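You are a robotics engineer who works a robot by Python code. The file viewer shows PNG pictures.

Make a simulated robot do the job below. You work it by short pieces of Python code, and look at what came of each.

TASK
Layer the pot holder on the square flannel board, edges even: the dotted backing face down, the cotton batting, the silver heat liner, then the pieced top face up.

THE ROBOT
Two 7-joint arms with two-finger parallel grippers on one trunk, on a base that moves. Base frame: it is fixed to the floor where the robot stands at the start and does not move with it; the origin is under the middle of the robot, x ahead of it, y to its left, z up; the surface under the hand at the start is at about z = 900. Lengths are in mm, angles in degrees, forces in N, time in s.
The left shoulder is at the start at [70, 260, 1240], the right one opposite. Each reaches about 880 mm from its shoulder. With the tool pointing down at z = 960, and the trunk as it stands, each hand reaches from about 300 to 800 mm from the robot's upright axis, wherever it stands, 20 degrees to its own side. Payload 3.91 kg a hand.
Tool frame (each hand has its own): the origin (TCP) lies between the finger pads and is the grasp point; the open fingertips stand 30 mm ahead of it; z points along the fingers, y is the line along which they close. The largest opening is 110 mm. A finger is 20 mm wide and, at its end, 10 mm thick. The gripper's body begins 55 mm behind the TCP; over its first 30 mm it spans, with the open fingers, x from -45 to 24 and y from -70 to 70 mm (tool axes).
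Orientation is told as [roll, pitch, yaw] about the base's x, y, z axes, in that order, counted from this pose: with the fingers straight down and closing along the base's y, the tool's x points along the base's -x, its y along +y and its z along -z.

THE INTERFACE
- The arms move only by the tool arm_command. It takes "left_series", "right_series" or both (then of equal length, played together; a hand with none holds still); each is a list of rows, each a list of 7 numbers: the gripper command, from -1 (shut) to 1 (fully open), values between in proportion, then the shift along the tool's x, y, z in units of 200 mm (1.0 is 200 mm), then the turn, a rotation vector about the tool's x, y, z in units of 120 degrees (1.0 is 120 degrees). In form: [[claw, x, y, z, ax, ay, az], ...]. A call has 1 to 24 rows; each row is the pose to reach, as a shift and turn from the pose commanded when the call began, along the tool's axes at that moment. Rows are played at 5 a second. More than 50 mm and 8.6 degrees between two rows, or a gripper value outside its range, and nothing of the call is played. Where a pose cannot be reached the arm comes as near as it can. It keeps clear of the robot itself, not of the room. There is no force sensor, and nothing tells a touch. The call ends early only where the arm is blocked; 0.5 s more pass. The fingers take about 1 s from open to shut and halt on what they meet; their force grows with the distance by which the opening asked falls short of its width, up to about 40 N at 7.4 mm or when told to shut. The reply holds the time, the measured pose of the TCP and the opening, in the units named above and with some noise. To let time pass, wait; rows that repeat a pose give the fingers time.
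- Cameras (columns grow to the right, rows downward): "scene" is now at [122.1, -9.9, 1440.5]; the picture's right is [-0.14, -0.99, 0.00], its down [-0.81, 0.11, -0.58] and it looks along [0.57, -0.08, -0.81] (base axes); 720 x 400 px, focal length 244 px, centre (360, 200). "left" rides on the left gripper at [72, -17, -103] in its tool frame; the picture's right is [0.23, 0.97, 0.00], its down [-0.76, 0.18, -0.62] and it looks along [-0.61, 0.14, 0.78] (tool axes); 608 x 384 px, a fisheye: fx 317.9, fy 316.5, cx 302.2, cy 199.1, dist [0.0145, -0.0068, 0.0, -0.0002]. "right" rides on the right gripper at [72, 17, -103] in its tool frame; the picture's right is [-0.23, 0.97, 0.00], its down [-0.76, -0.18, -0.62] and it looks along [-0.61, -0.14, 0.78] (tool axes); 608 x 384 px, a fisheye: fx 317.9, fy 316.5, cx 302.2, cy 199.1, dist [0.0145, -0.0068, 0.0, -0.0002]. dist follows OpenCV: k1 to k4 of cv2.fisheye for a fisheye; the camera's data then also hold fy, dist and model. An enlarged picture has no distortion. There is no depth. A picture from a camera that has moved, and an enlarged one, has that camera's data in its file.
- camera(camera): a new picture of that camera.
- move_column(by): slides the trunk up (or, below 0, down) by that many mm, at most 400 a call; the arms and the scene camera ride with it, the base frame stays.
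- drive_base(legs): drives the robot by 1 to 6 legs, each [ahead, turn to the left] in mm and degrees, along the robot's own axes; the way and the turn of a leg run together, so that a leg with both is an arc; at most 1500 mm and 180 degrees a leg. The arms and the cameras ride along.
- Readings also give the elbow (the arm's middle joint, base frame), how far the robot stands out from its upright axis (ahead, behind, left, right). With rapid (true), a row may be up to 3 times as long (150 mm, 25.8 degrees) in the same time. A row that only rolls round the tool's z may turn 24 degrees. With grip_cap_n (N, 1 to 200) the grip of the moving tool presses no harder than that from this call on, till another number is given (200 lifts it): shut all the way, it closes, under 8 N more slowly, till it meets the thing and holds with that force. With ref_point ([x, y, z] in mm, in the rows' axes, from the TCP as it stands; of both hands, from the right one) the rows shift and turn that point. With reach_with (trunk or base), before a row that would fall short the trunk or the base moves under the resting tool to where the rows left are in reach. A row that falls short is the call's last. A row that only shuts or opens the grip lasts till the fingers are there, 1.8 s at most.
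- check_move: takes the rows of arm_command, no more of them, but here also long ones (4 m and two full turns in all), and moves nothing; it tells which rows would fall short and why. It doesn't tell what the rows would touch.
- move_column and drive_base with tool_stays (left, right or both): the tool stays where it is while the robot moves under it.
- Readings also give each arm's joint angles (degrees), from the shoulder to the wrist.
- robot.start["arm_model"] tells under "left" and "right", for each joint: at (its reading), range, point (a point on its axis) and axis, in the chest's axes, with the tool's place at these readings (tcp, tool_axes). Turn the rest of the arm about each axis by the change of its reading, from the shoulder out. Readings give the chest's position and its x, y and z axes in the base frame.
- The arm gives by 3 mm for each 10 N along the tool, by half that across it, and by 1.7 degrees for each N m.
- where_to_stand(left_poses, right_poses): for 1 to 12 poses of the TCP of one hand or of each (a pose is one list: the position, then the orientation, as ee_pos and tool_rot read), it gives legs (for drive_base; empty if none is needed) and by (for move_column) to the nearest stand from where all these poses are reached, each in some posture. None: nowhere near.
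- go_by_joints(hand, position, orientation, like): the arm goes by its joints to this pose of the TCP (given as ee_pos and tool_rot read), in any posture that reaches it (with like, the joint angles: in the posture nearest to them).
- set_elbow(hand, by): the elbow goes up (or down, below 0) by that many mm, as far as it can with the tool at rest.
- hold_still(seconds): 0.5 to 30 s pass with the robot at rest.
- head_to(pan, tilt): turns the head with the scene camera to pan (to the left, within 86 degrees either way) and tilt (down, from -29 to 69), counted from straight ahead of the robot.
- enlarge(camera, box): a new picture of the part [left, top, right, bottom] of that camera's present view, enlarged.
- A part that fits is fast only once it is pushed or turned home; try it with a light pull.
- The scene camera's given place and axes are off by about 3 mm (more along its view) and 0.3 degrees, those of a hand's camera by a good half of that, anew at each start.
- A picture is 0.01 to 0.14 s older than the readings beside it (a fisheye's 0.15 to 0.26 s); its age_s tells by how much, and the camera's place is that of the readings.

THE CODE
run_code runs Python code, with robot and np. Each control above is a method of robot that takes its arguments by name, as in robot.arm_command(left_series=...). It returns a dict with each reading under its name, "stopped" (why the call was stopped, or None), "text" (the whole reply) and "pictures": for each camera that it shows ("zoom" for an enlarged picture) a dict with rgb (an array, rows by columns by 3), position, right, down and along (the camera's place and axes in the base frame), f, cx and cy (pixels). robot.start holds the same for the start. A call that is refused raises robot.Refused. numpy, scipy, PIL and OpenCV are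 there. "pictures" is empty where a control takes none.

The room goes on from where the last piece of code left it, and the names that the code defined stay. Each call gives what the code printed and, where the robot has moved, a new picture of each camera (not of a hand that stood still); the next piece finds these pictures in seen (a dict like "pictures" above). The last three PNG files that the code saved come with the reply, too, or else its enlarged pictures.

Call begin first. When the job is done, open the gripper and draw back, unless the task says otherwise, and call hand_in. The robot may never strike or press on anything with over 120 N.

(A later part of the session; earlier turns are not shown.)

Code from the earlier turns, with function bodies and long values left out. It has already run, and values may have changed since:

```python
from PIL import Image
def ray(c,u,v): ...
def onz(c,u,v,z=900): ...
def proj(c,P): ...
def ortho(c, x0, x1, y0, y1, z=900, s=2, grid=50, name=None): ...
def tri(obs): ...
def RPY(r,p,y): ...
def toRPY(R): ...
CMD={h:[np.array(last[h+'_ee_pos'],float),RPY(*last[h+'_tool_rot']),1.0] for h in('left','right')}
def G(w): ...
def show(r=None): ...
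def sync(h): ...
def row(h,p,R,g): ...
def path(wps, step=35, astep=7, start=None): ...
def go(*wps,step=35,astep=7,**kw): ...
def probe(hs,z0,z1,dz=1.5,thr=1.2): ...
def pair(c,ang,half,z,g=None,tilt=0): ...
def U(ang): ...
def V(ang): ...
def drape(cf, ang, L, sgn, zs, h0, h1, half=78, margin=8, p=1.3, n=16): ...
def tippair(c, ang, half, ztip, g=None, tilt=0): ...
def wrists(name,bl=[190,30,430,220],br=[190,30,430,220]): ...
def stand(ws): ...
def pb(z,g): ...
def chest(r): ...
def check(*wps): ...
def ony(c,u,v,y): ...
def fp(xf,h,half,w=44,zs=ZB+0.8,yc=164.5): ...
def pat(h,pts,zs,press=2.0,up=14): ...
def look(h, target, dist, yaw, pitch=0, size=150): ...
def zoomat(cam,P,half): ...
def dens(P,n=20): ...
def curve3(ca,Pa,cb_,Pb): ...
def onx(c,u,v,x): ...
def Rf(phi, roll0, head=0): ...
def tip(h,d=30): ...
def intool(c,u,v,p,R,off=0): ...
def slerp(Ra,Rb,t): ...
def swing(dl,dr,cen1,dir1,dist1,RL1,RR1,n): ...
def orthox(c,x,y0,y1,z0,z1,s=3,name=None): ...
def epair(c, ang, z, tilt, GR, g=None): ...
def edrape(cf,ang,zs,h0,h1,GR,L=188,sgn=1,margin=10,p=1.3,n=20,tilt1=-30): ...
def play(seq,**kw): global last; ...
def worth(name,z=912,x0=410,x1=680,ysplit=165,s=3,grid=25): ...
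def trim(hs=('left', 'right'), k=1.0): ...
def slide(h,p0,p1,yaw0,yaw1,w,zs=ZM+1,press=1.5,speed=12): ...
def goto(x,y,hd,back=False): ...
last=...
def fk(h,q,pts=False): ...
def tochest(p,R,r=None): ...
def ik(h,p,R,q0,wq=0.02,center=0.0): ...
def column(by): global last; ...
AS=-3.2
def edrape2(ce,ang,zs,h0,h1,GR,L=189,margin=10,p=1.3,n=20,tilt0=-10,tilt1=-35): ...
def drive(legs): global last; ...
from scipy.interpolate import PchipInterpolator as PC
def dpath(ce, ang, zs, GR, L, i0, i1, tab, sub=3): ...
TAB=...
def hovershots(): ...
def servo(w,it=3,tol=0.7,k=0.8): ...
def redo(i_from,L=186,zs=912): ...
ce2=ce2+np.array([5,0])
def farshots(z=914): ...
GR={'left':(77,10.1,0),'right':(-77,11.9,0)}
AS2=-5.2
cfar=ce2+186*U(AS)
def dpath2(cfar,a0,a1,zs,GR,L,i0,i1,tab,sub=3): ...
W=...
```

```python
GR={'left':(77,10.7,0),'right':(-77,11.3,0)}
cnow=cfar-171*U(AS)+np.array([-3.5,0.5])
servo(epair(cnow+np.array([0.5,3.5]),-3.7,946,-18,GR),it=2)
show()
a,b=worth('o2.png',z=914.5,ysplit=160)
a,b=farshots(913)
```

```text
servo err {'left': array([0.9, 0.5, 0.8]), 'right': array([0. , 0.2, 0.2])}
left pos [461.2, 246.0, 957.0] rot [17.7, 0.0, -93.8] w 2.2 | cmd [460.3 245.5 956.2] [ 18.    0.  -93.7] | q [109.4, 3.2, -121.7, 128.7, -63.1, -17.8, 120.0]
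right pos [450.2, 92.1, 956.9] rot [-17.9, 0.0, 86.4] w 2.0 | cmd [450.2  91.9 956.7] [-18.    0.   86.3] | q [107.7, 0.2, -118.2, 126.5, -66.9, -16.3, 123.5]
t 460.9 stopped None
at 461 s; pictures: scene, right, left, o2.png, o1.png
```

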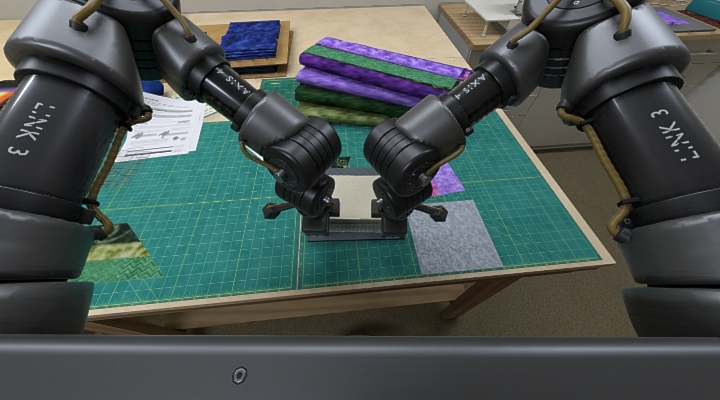

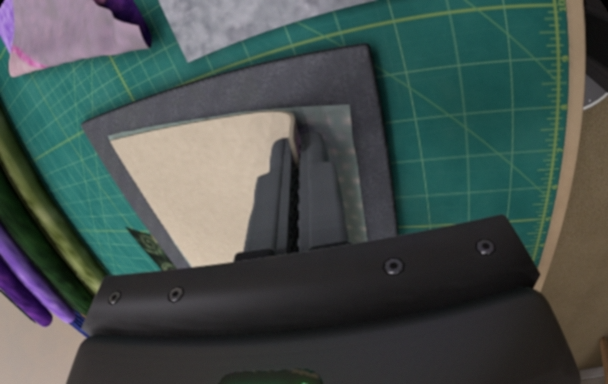

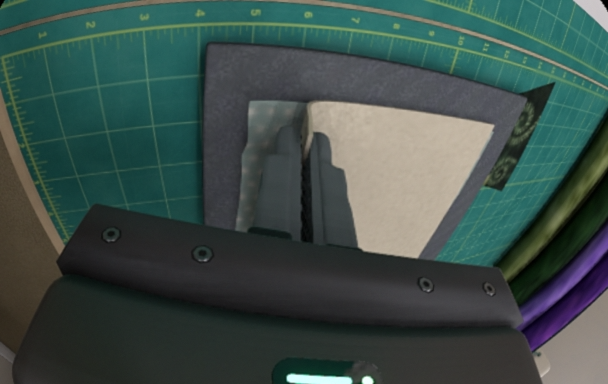

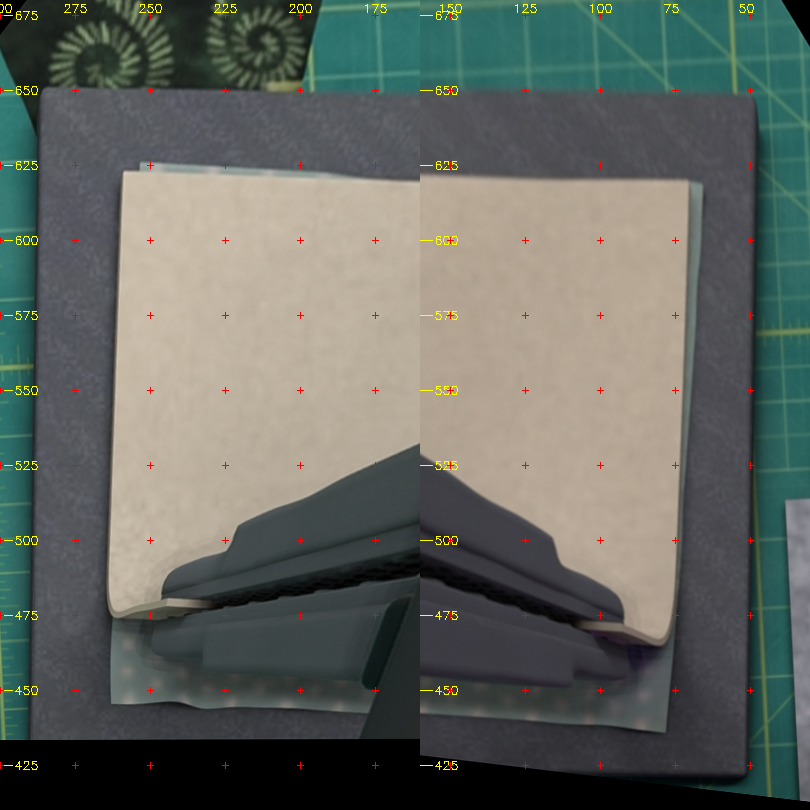

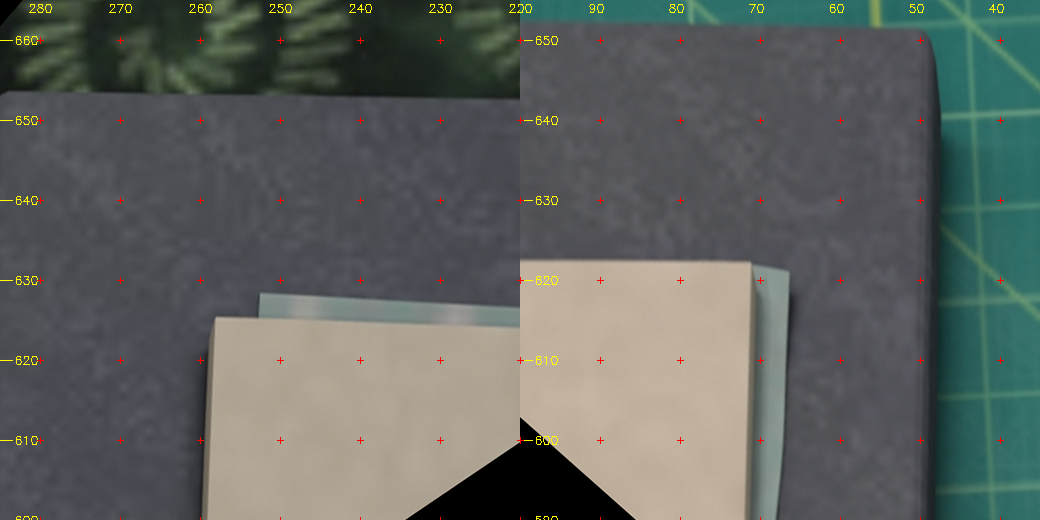

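```python
servo(epair(cnow+np.array([1.5,0.5]),-5.4,946,-18,GR),it=2)
show()
a,b=worth('o2.png',z=914.5,ysplit=160)
a,b=farshots(913)
```

```text
servo err {'left': array([-0.6,  0.8,  0.5]), 'right': array([-0.9, -0.8,  0.2])}
left pos [463.0, 243.2, 956.7] rot [17.7, -0.3, -95.4] w 2.2 | cmd [463.6 242.4 956.2] [ 18.   -0.  -95.4] | q [109.2, 3.6, -121.5, 128.2, -62.7, -18.0, 117.4]
right pos [448.0, 88.3, 956.9] rot [-18.1, -0.2, 84.9] w 2.0 | cmd [448.9  89.1 956.7] [-18.    0.   84.6] | q [107.8, 0.3, -118.3, 127.2, -67.3, -16.7, 125.6]
t 462.5 stopped None
at 463 s; pictures: scene, right, left, o2.png, o1.png
```

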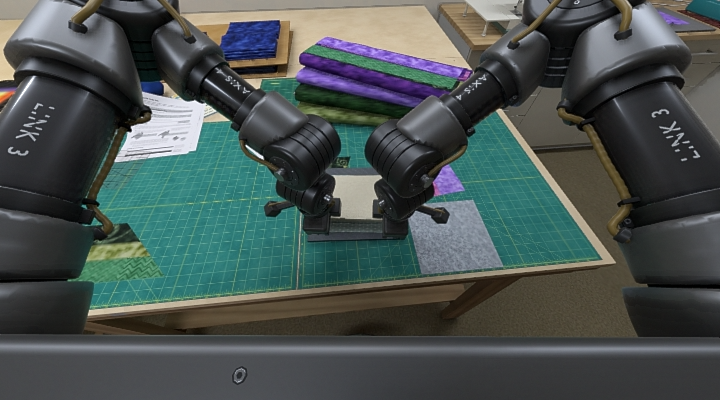

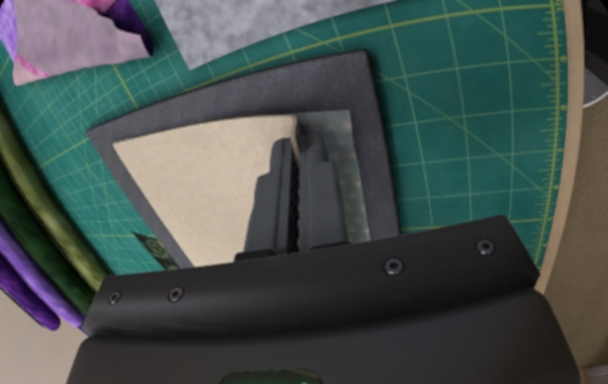

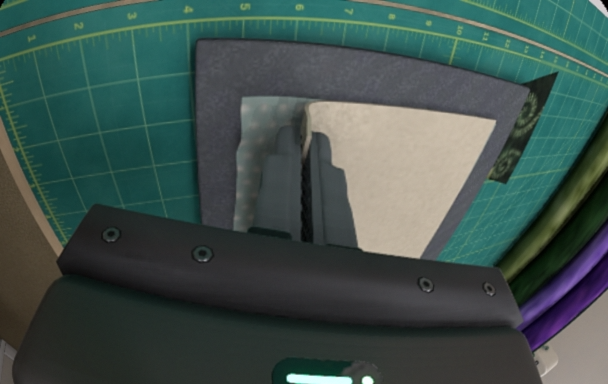

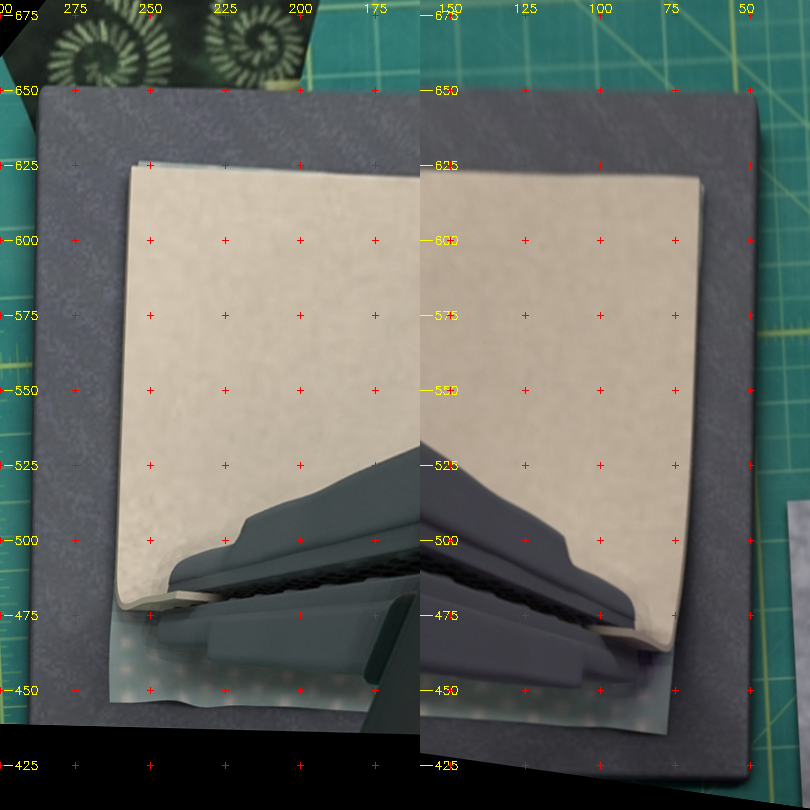

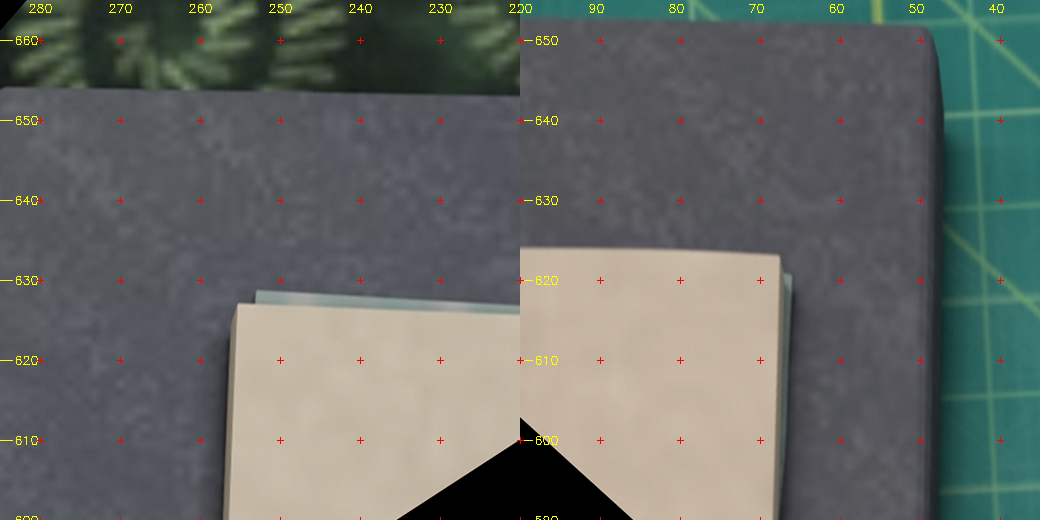

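```python
servo(epair(cnow+np.array([4.2,0.2]),-6.0,946,-18,GR),it=2)
show()
a,b=worth('o2.png',z=914.5,ysplit=160)
a,b=farshots(913)
```

```text
servo err {'left': array([-0.3,  0.4,  0.1]), 'right': array([1.8, 1.4, 1.2])}
left pos [466.8, 242.5, 956.3] rot [17.6, -0.2, -95.8] w 2.2 | cmd [467.1 242.1 956.2] [ 18.   0. -96.] | q [109.1, 4.3, -121.4, 127.6, -62.4, -17.8, 115.8]
right pos [452.6, 90.4, 957.9] rot [-17.9, -0.3, 84.1] w 2.0 | cmd [450.8  89.  956.7] [-18.   0.  84.] | q [107.8, 0.5, -118.1, 126.3, -67.3, -16.0, 125.5]
t 464.7 stopped None
at 465 s; pictures: scene, right, left, o2.png, o1.png
```

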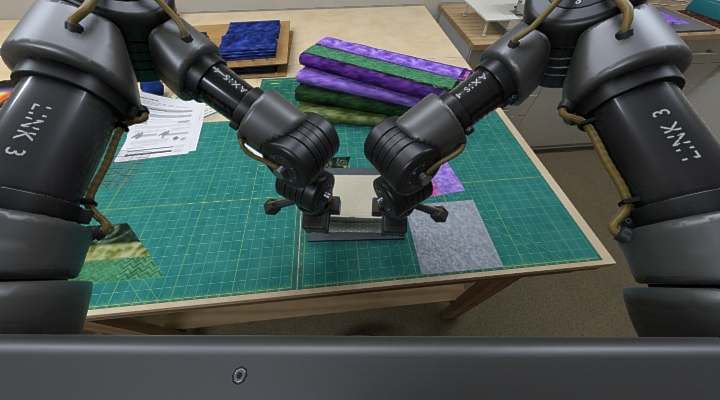

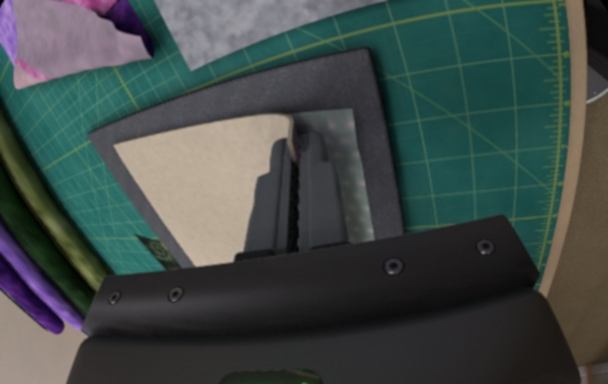

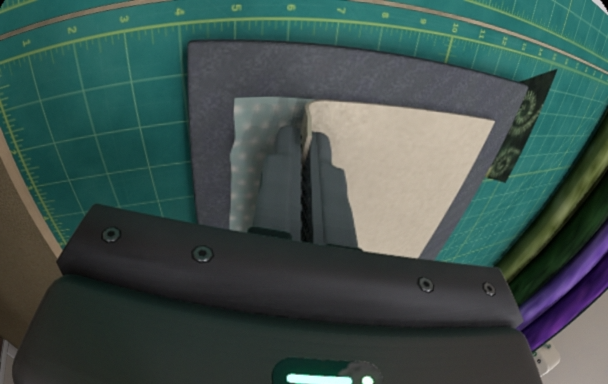

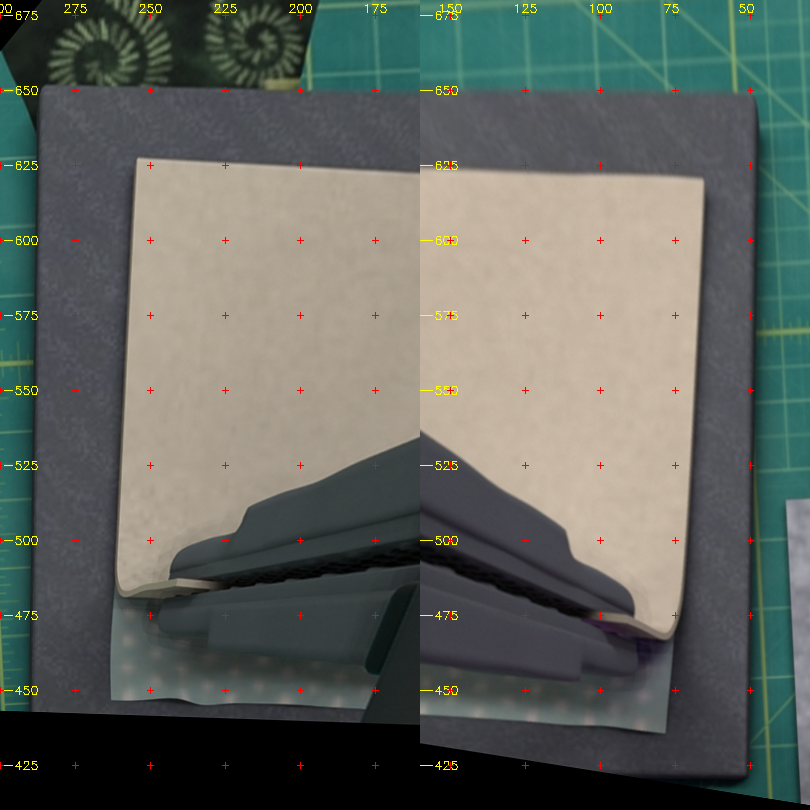

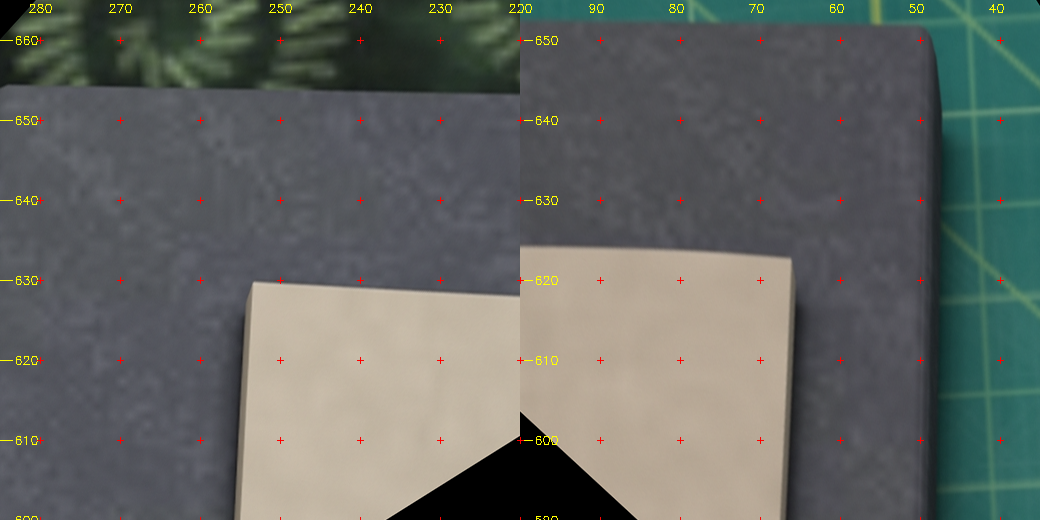

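```python
cc=cnow+np.array([4.2,0.2])
go({**epair(cc-16*U(AS),-6.0,955,-14,GR,g=36),'n':8},{**epair(cc-30*U(AS),-6.0,985,-8,GR),'n':6},{'n':1})
go({'left':dict(p=[490,255,1060],r=[0,0,-93],g=G(100)),'right':dict(p=[480,75,1060],r=[0,0,87],g=G(100))},{'n':2})
def stackshots(z=914.5):
    a=robot.enlarge(camera='left',box=[170,0,470,280])['pictures']['zoom']; b=robot.enlarge(camera='right',box=[140,0,440,280])['pictures']['zoom']
    Image.fromarray(np.hstack([a['rgb'],b['rgb']])).save('o2.png')
    go({'left':dict(p=[490,400,1080]),'right':dict(p=[480,-70,1080])},{'n':2})
    zs_=zoomat('scene',[530,163,912],75); ortho(zs_,405,675,28,298,z=z,s=3.2,name='o1.png'); Image.fromarray(zs_['rgb']).save('o3.png')
    return a,b,zs_
a,b,zs_=stackshots()
```

```text
at 471 s; pictures: scene, right, left, o2.png, o1.png, o3.png
```

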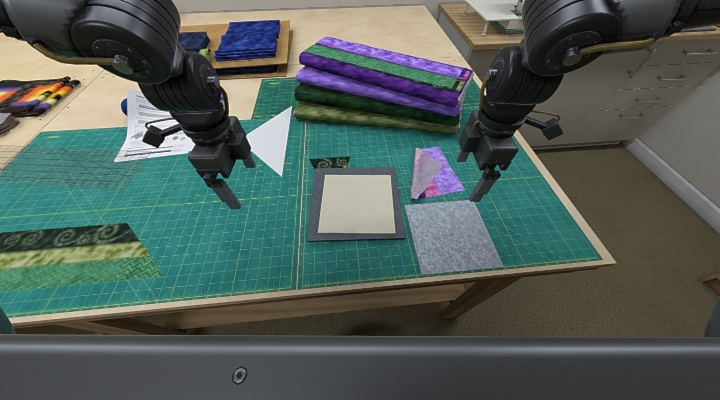

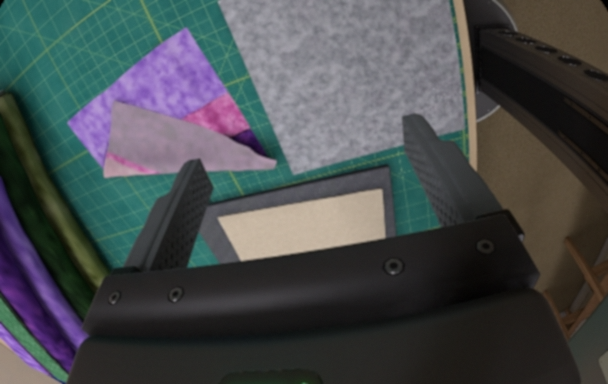

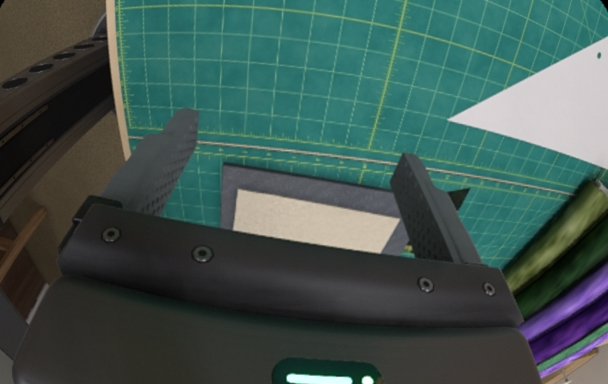

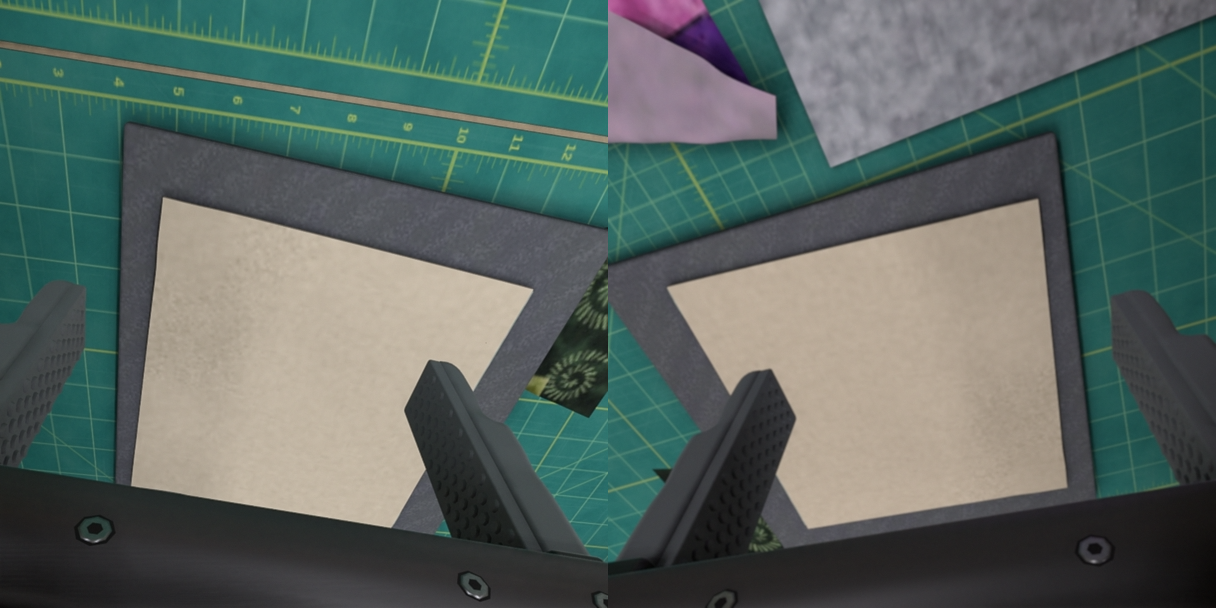

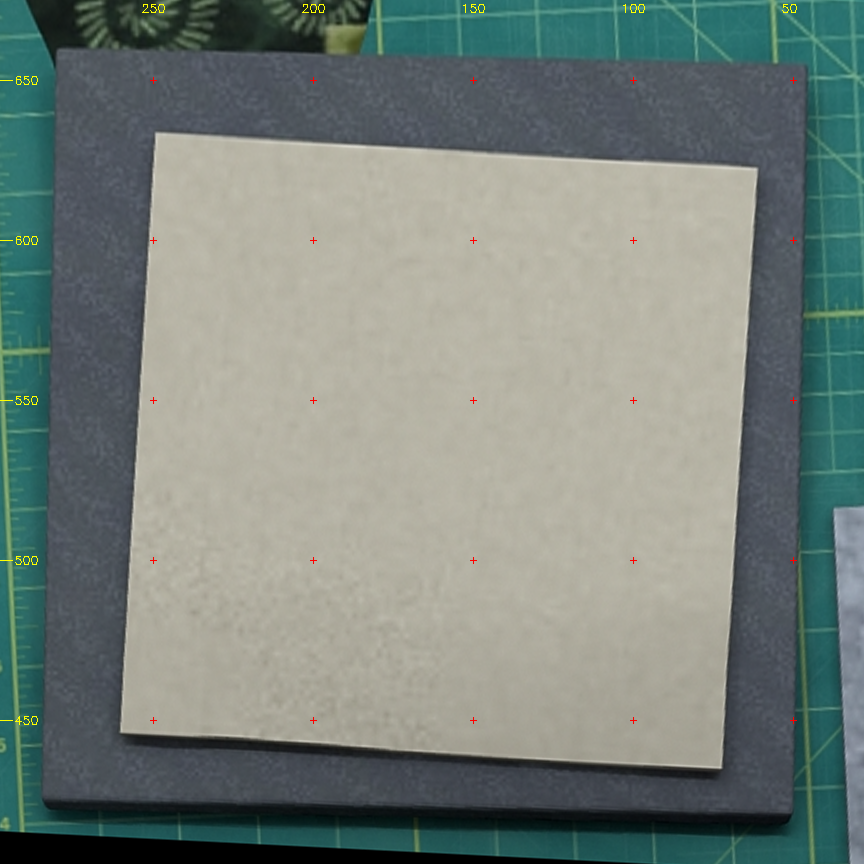

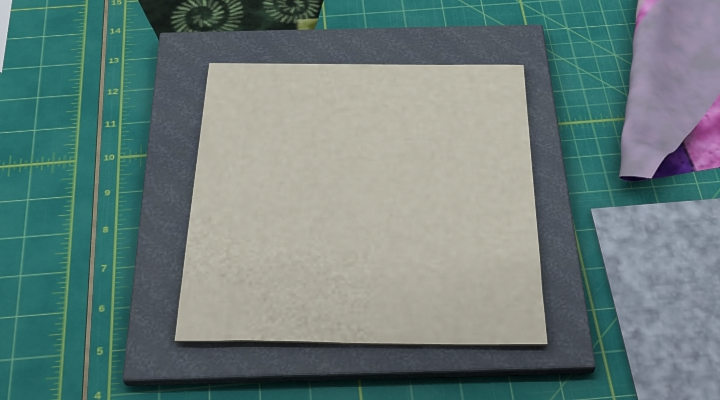

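```python
def edgeviews(z=914.5,xs=(630,440),zt=1090):
    ims=[]
    for x in xs:
        go({'right':dict(p=[480,-230,1100])},{'left':dict(p=[x,140,zt],r=[0,0,-93],g=G(110))},{'n':3})
        v=zoomat('left',[x,165,z],105); print(v['position'])
        ims.append(ortho(v,x-30,x+30,40,285,z=z,s=4.5,grid=20))
    Image.fromarray(np.vstack(ims)).save('o1.png')
edgeviews()
```

```text
[ 616.   214.7 1191.2]
[ 428.9  217.3 1194.3]
at 477 s; pictures: scene, right, left, o1.png
```

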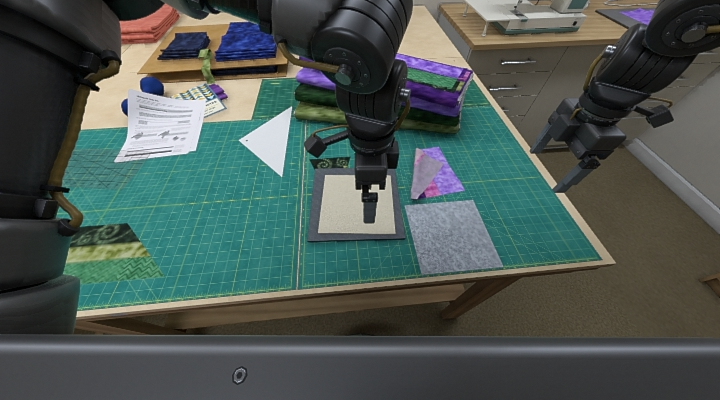

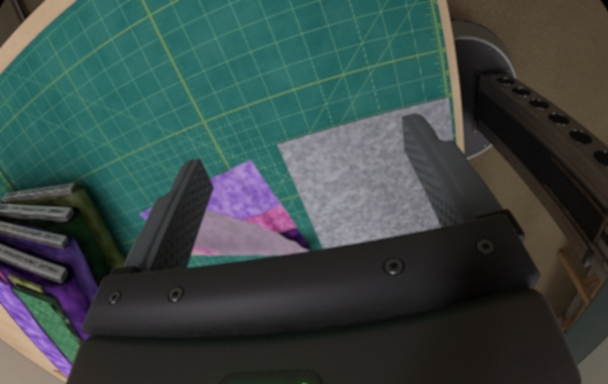

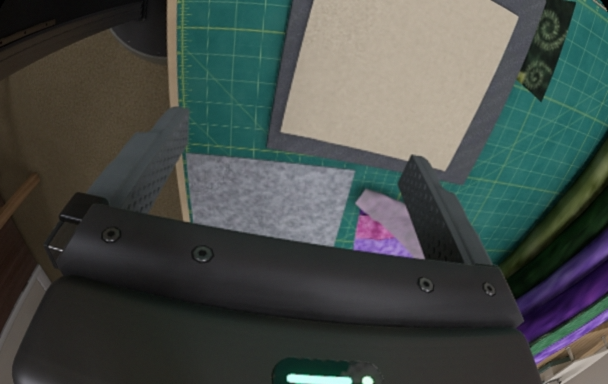

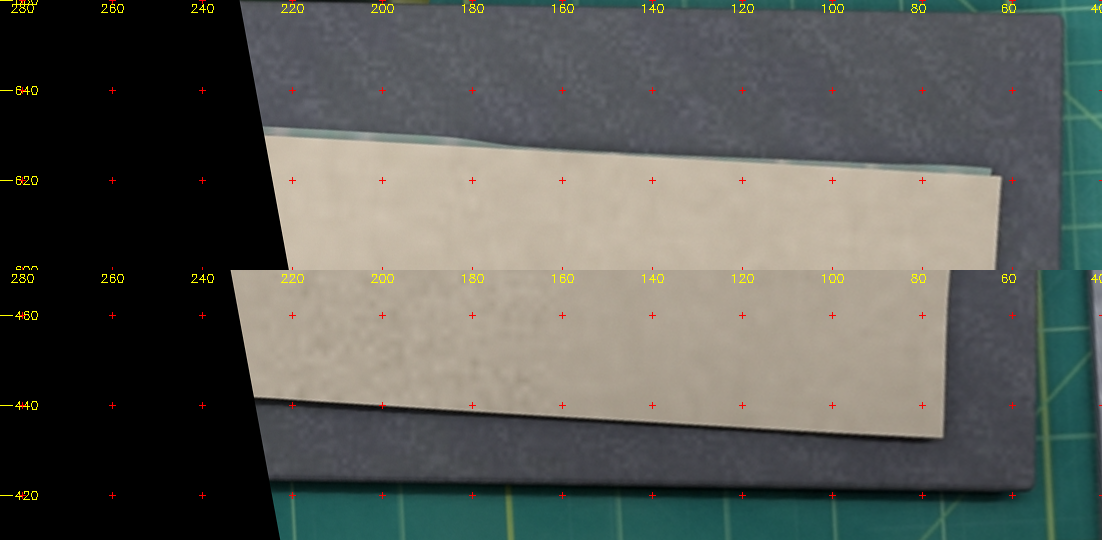

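```python
go({'left':dict(p=[480,330,1120],r=[0,0,-93],g=G(60))})
drive([[-70,0]]); trim()
h='right'
go({h:dict(p=[450,-200,1060],r=[0,0,140],g=G(100))},{h:dict(p=[403,-68,990],r=[0,0,182.2])},{'n':2},{h:dict(p=[403,-68,944]),'n':3})
lg=probe(['right'],940,928,thr=1.8); print(lg)
zc=CMD[h][0][2]
go({h:dict(p=[359,-70,zc]),'step':8},{'n':2})
show()
go({h:dict(d=[0,0,12]),'n':2},{h:dict(d=[30,0,40]),'n':3},{h:dict(p=[420,-280,1080],r=[0,0,150])})
zt=zoomat('scene',[400,-70,905],90); ortho(zt,260,530,-220,90,z=902.5,s=2.5,name='o1.png')
```

```text
None [-36.2, 182.8, -2.9] [-31.9, 181.1, 1239.6]
trim left [-3.3  0.3  0.8]
trim right [-2.2  1.5  2.1]
{'right': [(940, 938.3, -1.7), (938.5, 936.8, -1.7), (937.0, 936.4, -0.6), (935.5, 935.8, 0.3)]}
left pos [411.4, 336.7, 1120.9] rot [-0.1, -0.3, -92.9] w 59.7 | cmd [ 411.1  336.5 1120.1] [ -0.2  -0.2 -92.9] | q [125.6, 26.6, -109.4, 122.1, -70.5, 25.5, 94.6]
right pos [358.7, -70.0, 934.3] rot [-0.2, 0.2, -177.9] w 100.0 | cmd [359.  -70.  935.5] [   0.     0.  -177.8] | q [107.0, 31.4, -125.9, 128.8, -59.9, -4.7, -3.5]
t 490.1 stopped None
at 493 s; pictures: scene, right, left, o1.png
```

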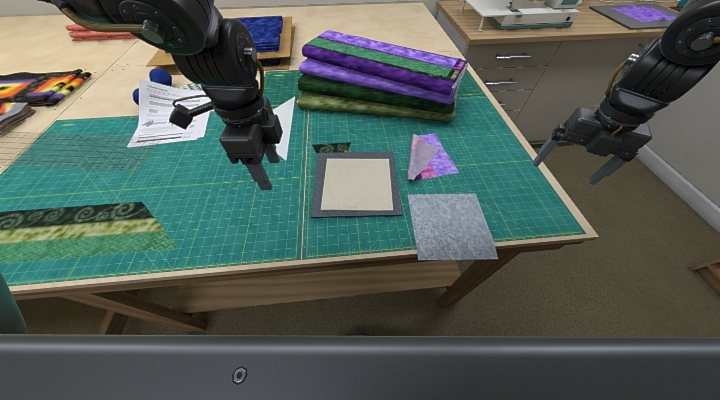

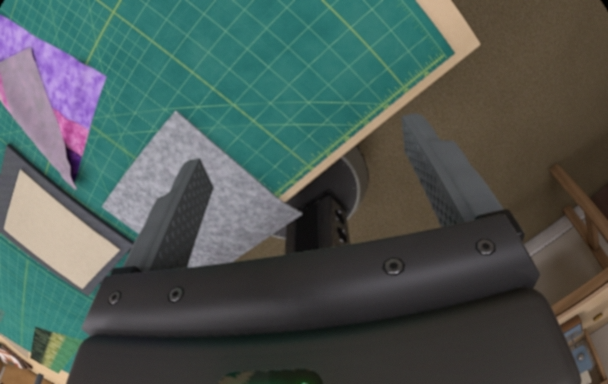

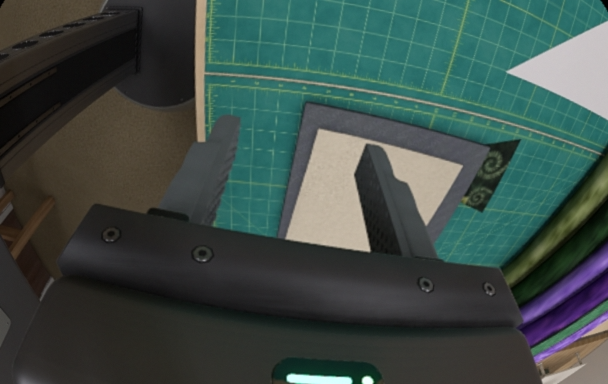

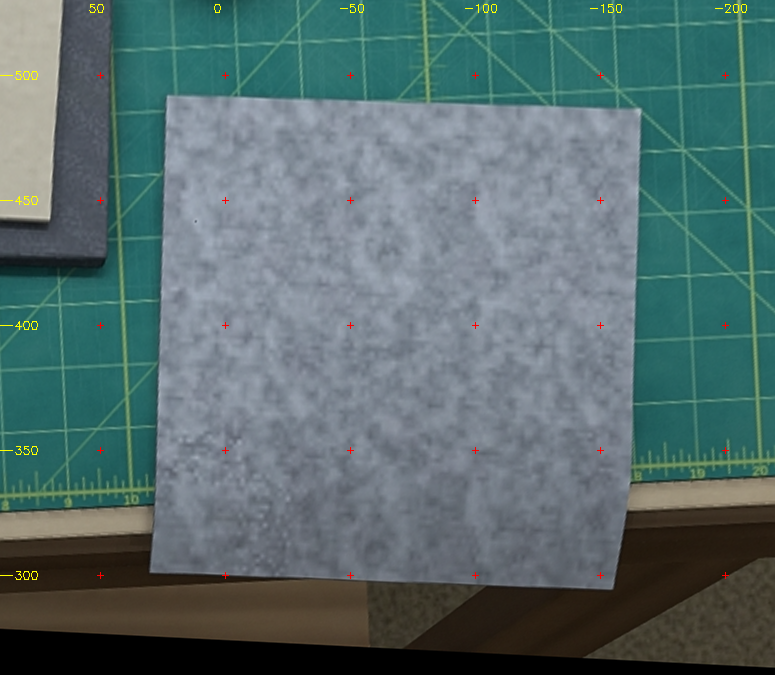

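```python
go({h:dict(p=[400,-100,1000],r=[0,0,178.4])},{h:dict(p=[366,-68,960])},{h:dict(p=[366,-68,942]),'n':2},{h:dict(p=[366,-68,932]),'n':4},{'n':2})
show()
go({h:dict(p=[364,-71,932],r=[0,0,182.2]),'n':6},{'n':2})
show()
go({h:dict(d=[0,0,12]),'n':2},{h:dict(d=[30,0,40]),'n':3},{h:dict(p=[420,-280,1080],r=[0,0,150])})
zt=zoomat('scene',[400,-70,905],90); ortho(zt,260,530,-220,90,z=902.5,s=2.5,name='o1.png')
```

```text
left pos [410.0, 335.7, 1120.4] rot [-0.1, -0.3, -92.9] w 59.7 | cmd [ 411.1  336.5 1120.1] [ -0.2  -0.2 -92.9] | q [125.3, 26.6, -109.5, 122.2, -70.4, 25.0, 94.7]
right pos [366.7, -69.5, 933.5] rot [0.0, 0.2, 178.2] w 100.0 | cmd [366. -68. 932.] [  0.    0.  178.4] | q [106.0, 30.9, -125.2, 126.7, -60.4, -4.3, -0.7]
t 496.4 stopped None
left pos [410.4, 336.7, 1120.5] rot [-0.1, -0.3, -92.9] w 59.7 | cmd [ 411.1  336.5 1120.1] [ -0.2  -0.2 -92.9] | q [125.4, 26.6, -109.5, 122.2, -70.4, 25.1, 94.7]
right pos [365.7, -70.9, 932.6] rot [-0.1, 0.4, -178.0] w 99.3 | cmd [364. -71. 932.] [   0.     0.  -177.8] | q [106.0, 31.3, -125.2, 127.3, -60.4, -4.8, -4.4]
t 498.1 stopped None
at 501 s; pictures: scene, right, o1.png
```

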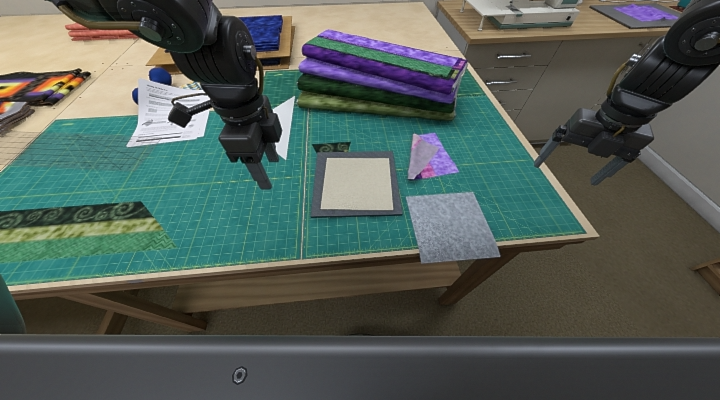

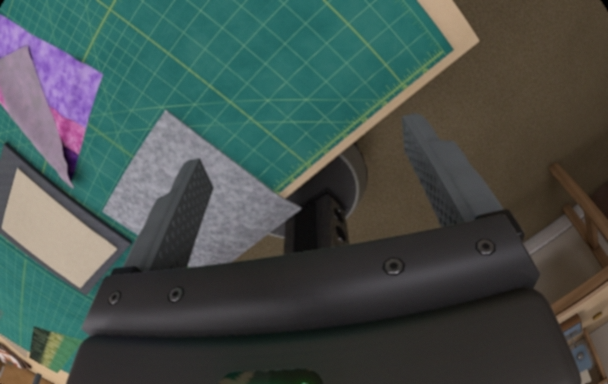

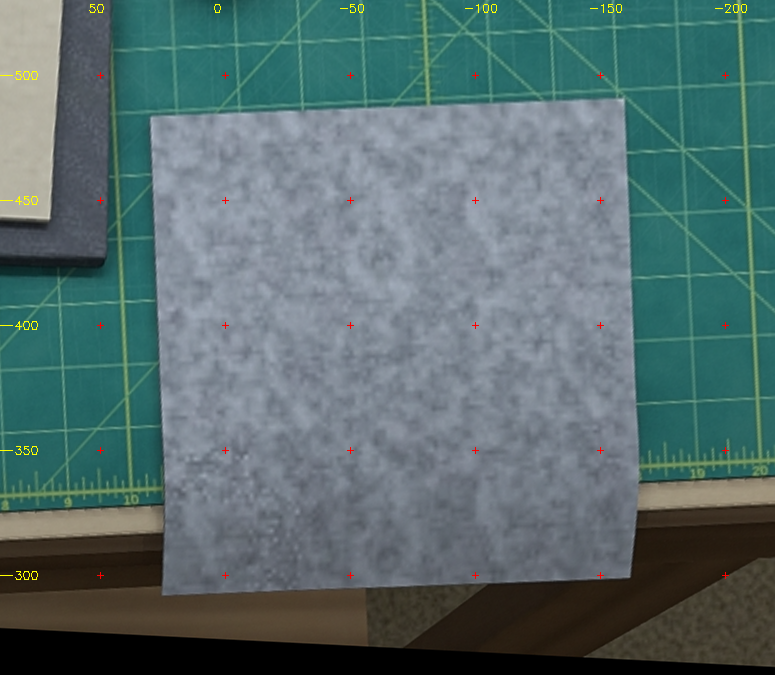

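```python
p,a_=chest(last); hd=np.degrees(a_)
go(pair(p[:2]+480*U(hd),hd,160,1130,60))
goto(-450,-60,1.5,back=True); trim()
AB=2.2
go(tippair([200,-72],AB,120,1050,tilt=-45))
column(-100); sync('left'); sync('right'); trim()
W=[tippair([220,-72],AB,100,960,tilt=-50,g=60),tippair([265,-72],AB,90,950,tilt=-70),tippair([268,-72],AB,76.5,902,tilt=-80)]
print(check(*W,tippair([318,-72],AB,76.5,902,tilt=-80)))
go(*W,{'n':2},step=25,astep=5)
trim(); show()
a,b=wrists('o1.png',bl=[190,20,430,230],br=[180,20,420,230])
```

```text
[[0, 33.20582009045614], [-480.3186546450179, 0], [0, -28.753861223317926]]
None [-437.9, -55.4, 1.2] [-439.5, -55.3, 1240.2]
trim left [ 0.8 -0.1  1.2]
trim right [ 0.3 -1.5  2. ]
None [-438.7, -58.4, 1141.7]
trim left [ 0.3 -0.1 -0.7]
trim right [ 1.2  1.3 -1.9]
every row is in reach
trim left [-0.7  1.1  0.1]
trim right [-0.7 -2.3 -0.2]
left pos [234.6, 5.1, 907.8] rot [79.7, 0.0, -87.7] w 59.7 | cmd [234.8   4.4 907.3] [ 80.   -0.  -87.8] | q [95.1, -3.8, -126.8, 89.2, -67.3, -73.7, 104.5]
right pos [241.1, -152.6, 907.8] rot [-79.7, 0.2, 92.0] w 60.0 | cmd [ 240.8 -151.9  907. ] [-80.    0.   92.2] | q [99.5, 7.3, -134.6, 99.5, -40.9, -76.9, 84.7]
t 522.4 stopped None
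at 522 s; pictures: scene, right, left, o1.png
```

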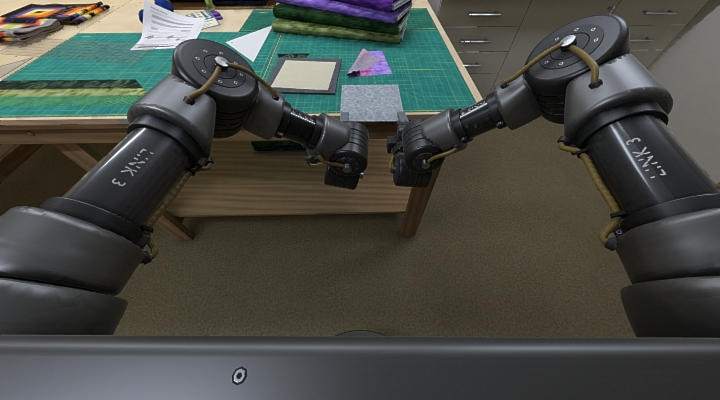

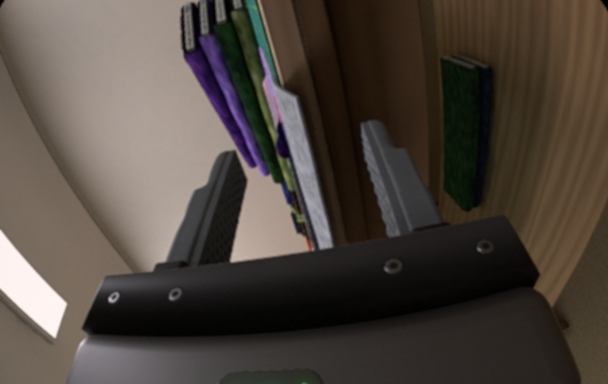

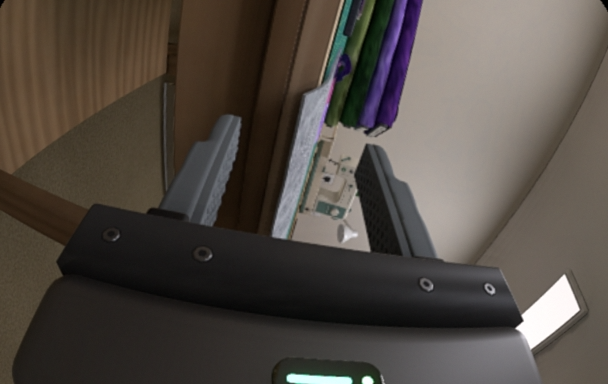

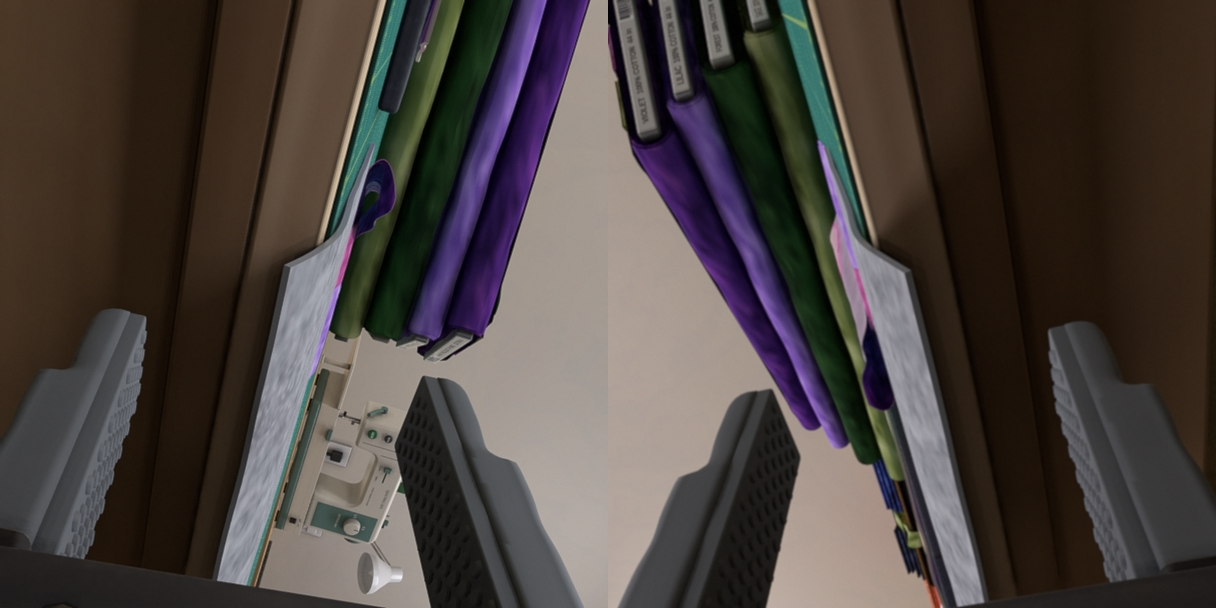

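```python
pl=proj(zt,np.array([292,25.3,902.5])); pr=proj(zt,np.array([299.2,-162,902.5]))
TL=tri([(a,289,266),(zt,*pl)]); TR=tri([(b,907-608,273),(zt,*pr)]); print(TL,TR)
```

```text
(array([294.5,  23.3, 895.9]), [0.15496124643129658, 0.15496124643123546]) (array([ 300.5, -163.7,  896.4]), [1.9462423970729297, 1.9462423970727454])
at 522 s; pictures: none, as the robot has not moved
```

```python
AB=2.1; cy=-69.7
go({**tippair([316,cy],AB,76.5,902,tilt=-80),'n':6},{'n':1})
servo(tippair([316,cy],AB,76.5,903,tilt=-80),it=2)
go({**tippair([316,cy],AB,76.5,905,tilt=-80,g=0),'n':10},{'n':3})
show(); gripm={h:np.array(last[h+'_ee_pos']) for h in CMD}
a,b=wrists('o1.png',bl=[250,70,370,190],br=[235,75,355,195])
W=[tippair([315,cy],AB,76.5,940,tilt=-76),tippair([325,cy],AB,76.5,1000,tilt=-62),tippair([320,cy],AB,76.5,1060,tilt=-50),tippair([290,cy],AB,76.5,1125,tilt=-40)]
print(check(*W))
go(*W,{'n':2},step=15,astep=4)
show()
```

```text
servo err {'left': array([ 2.2,  0. , -1. ]), 'right': array([-0.4, -2.1,  0.5])}
left pos [284.1, 5.2, 910.1] rot [80.1, 0.1, -87.8] w 2.1 | cmd [283.7   5.7 910.2] [ 80.    0.  -87.9] | q [96.5, -2.3, -131.7, 81.7, -40.9, -67.9, 81.8]
right pos [289.6, -148.3, 909.7] rot [-79.6, 0.2, 92.1] w 2.2 | cmd [ 289.3 -147.2  910.2] [-80.   -0.   92.1] | q [100.0, 6.6, -139.2, 90.1, -21.9, -68.5, 69.7]
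t 532.0 stopped None
every row is in reach
left pos [268.2, 4.2, 1147.4] rot [39.9, 0.2, -87.8] w 2.1 | cmd [ 267.9    6.  1148. ] [ 40.    0.  -87.9] | q [120.9, -0.4, -104.9, 62.4, -73.3, -1.6, 64.4]
right pos [273.7, -148.0, 1146.9] rot [-39.8, 0.0, 92.4] w 2.2 | cmd [ 273.5 -146.9 1148. ] [-40.    0.   92.1] | q [120.7, 9.8, -103.5, 71.0, -72.4, -3.5, 60.9]
t 536.3 stopped None
at 536 s; pictures: scene, right, left, o1.png
```

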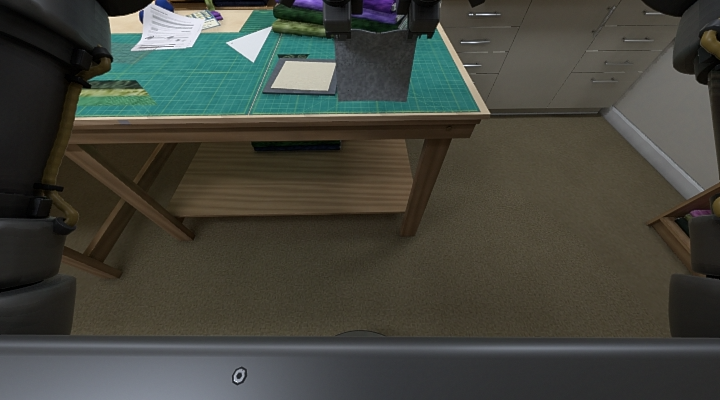

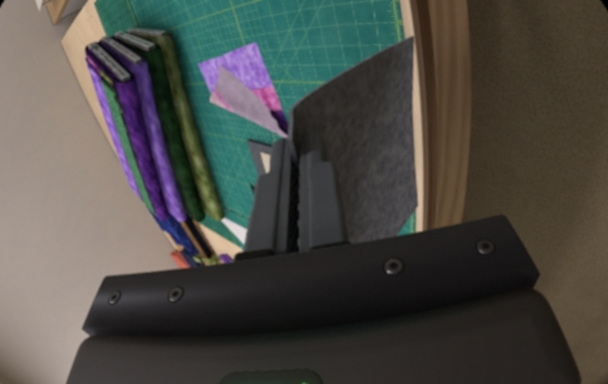

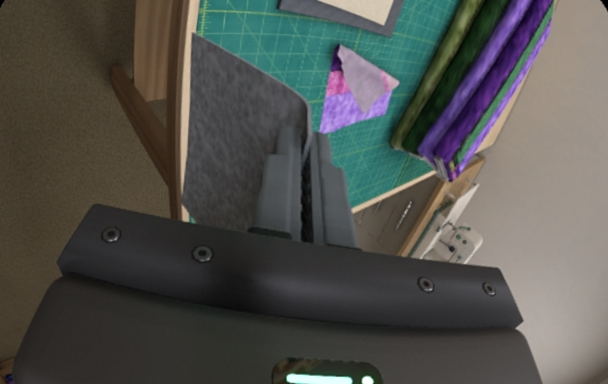

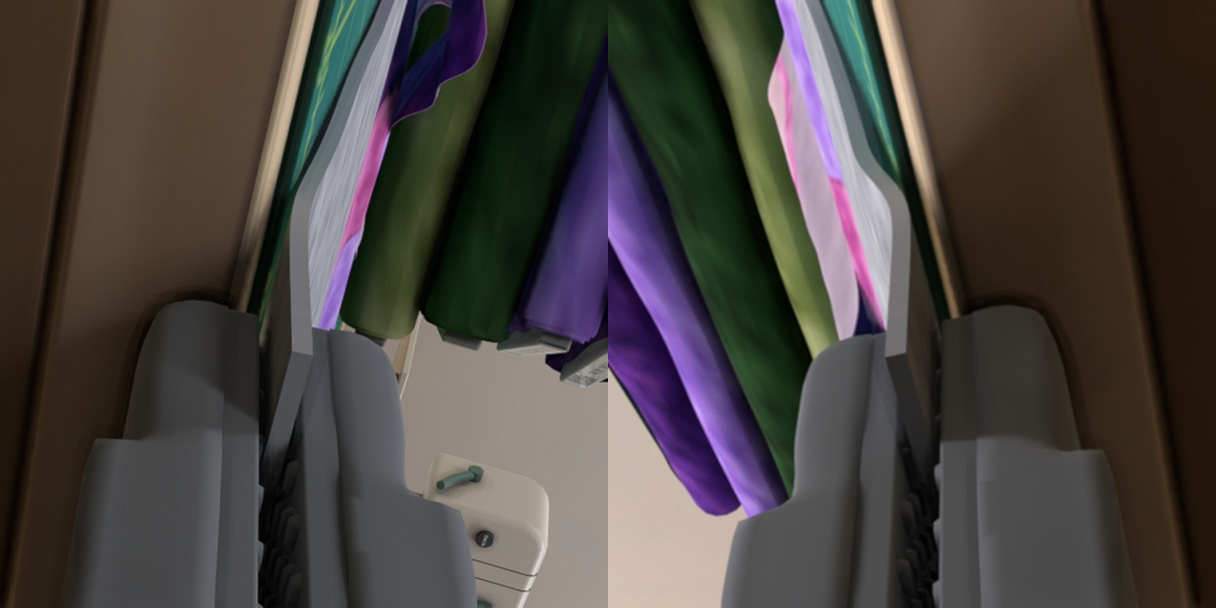

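```python
column(100)
p,a_=chest(last); hd=np.degrees(a_)
W=[tippair(p[:2]+690*U(hd),hd,76.8,1160,tilt=-30),tippair(p[:2]+560*U(hd),hd,76.8,1135,tilt=-5)]
go(*W,step=15,astep=4)
goto(30,182,-3); trim()
GR={'left':(76.9,11,0),'right':(-76.9,11,0)}
cfar=np.array([629.5,155.5])
print(check(epair(cfar,-4,1135,10,GR),*dpath2(cfar,-4,-4,916,GR,187,0,9,TAB,sub=2)))
go({**epair(cfar,-3.5,1135,10,GR),'n':8},{'n':2})
servo(epair(cfar,-3.5,1111,10,GR)); go({'left':{},'right':{},'n':4})
show(); a,b,zs_=hovershots()
```

```text
None [-437.8, -57.3, 1240.5]
[[0, 25.650873345016407], [526.9692685536795, 0], [0, -30.031848523639297]]
None [42.2, 179.0, -3.6] [43.4, 180.2, 1240.0]
trim left [ 0.8  2.  -0.9]
trim right [ 0.5  1.2 -0.1]
every row is in reach
servo err {'left': array([ 1.2, -1.7,  0.1]), 'right': array([-0.4, -0.6,  0.9])}
left pos [637.4, 230.7, 1121.9] rot [-10.0, -0.2, -93.7] w 2.1 | cmd [ 636.1  232.1 1121.8] [-10.    0.  -93.5] | q [122.0, -4.0, -134.8, 66.0, -64.1, 56.8, 66.2]
right pos [626.5, 78.1, 1122.8] rot [10.1, -0.1, 86.6] w 2.2 | cmd [ 626.7   78.6 1121.8] [10.   0.  86.5] | q [119.7, -7.2, -132.1, 60.1, -70.6, 56.9, 61.6]
t 556.6 stopped None
at 557 s; pictures: scene, right, left, o1.png, o2.png
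```

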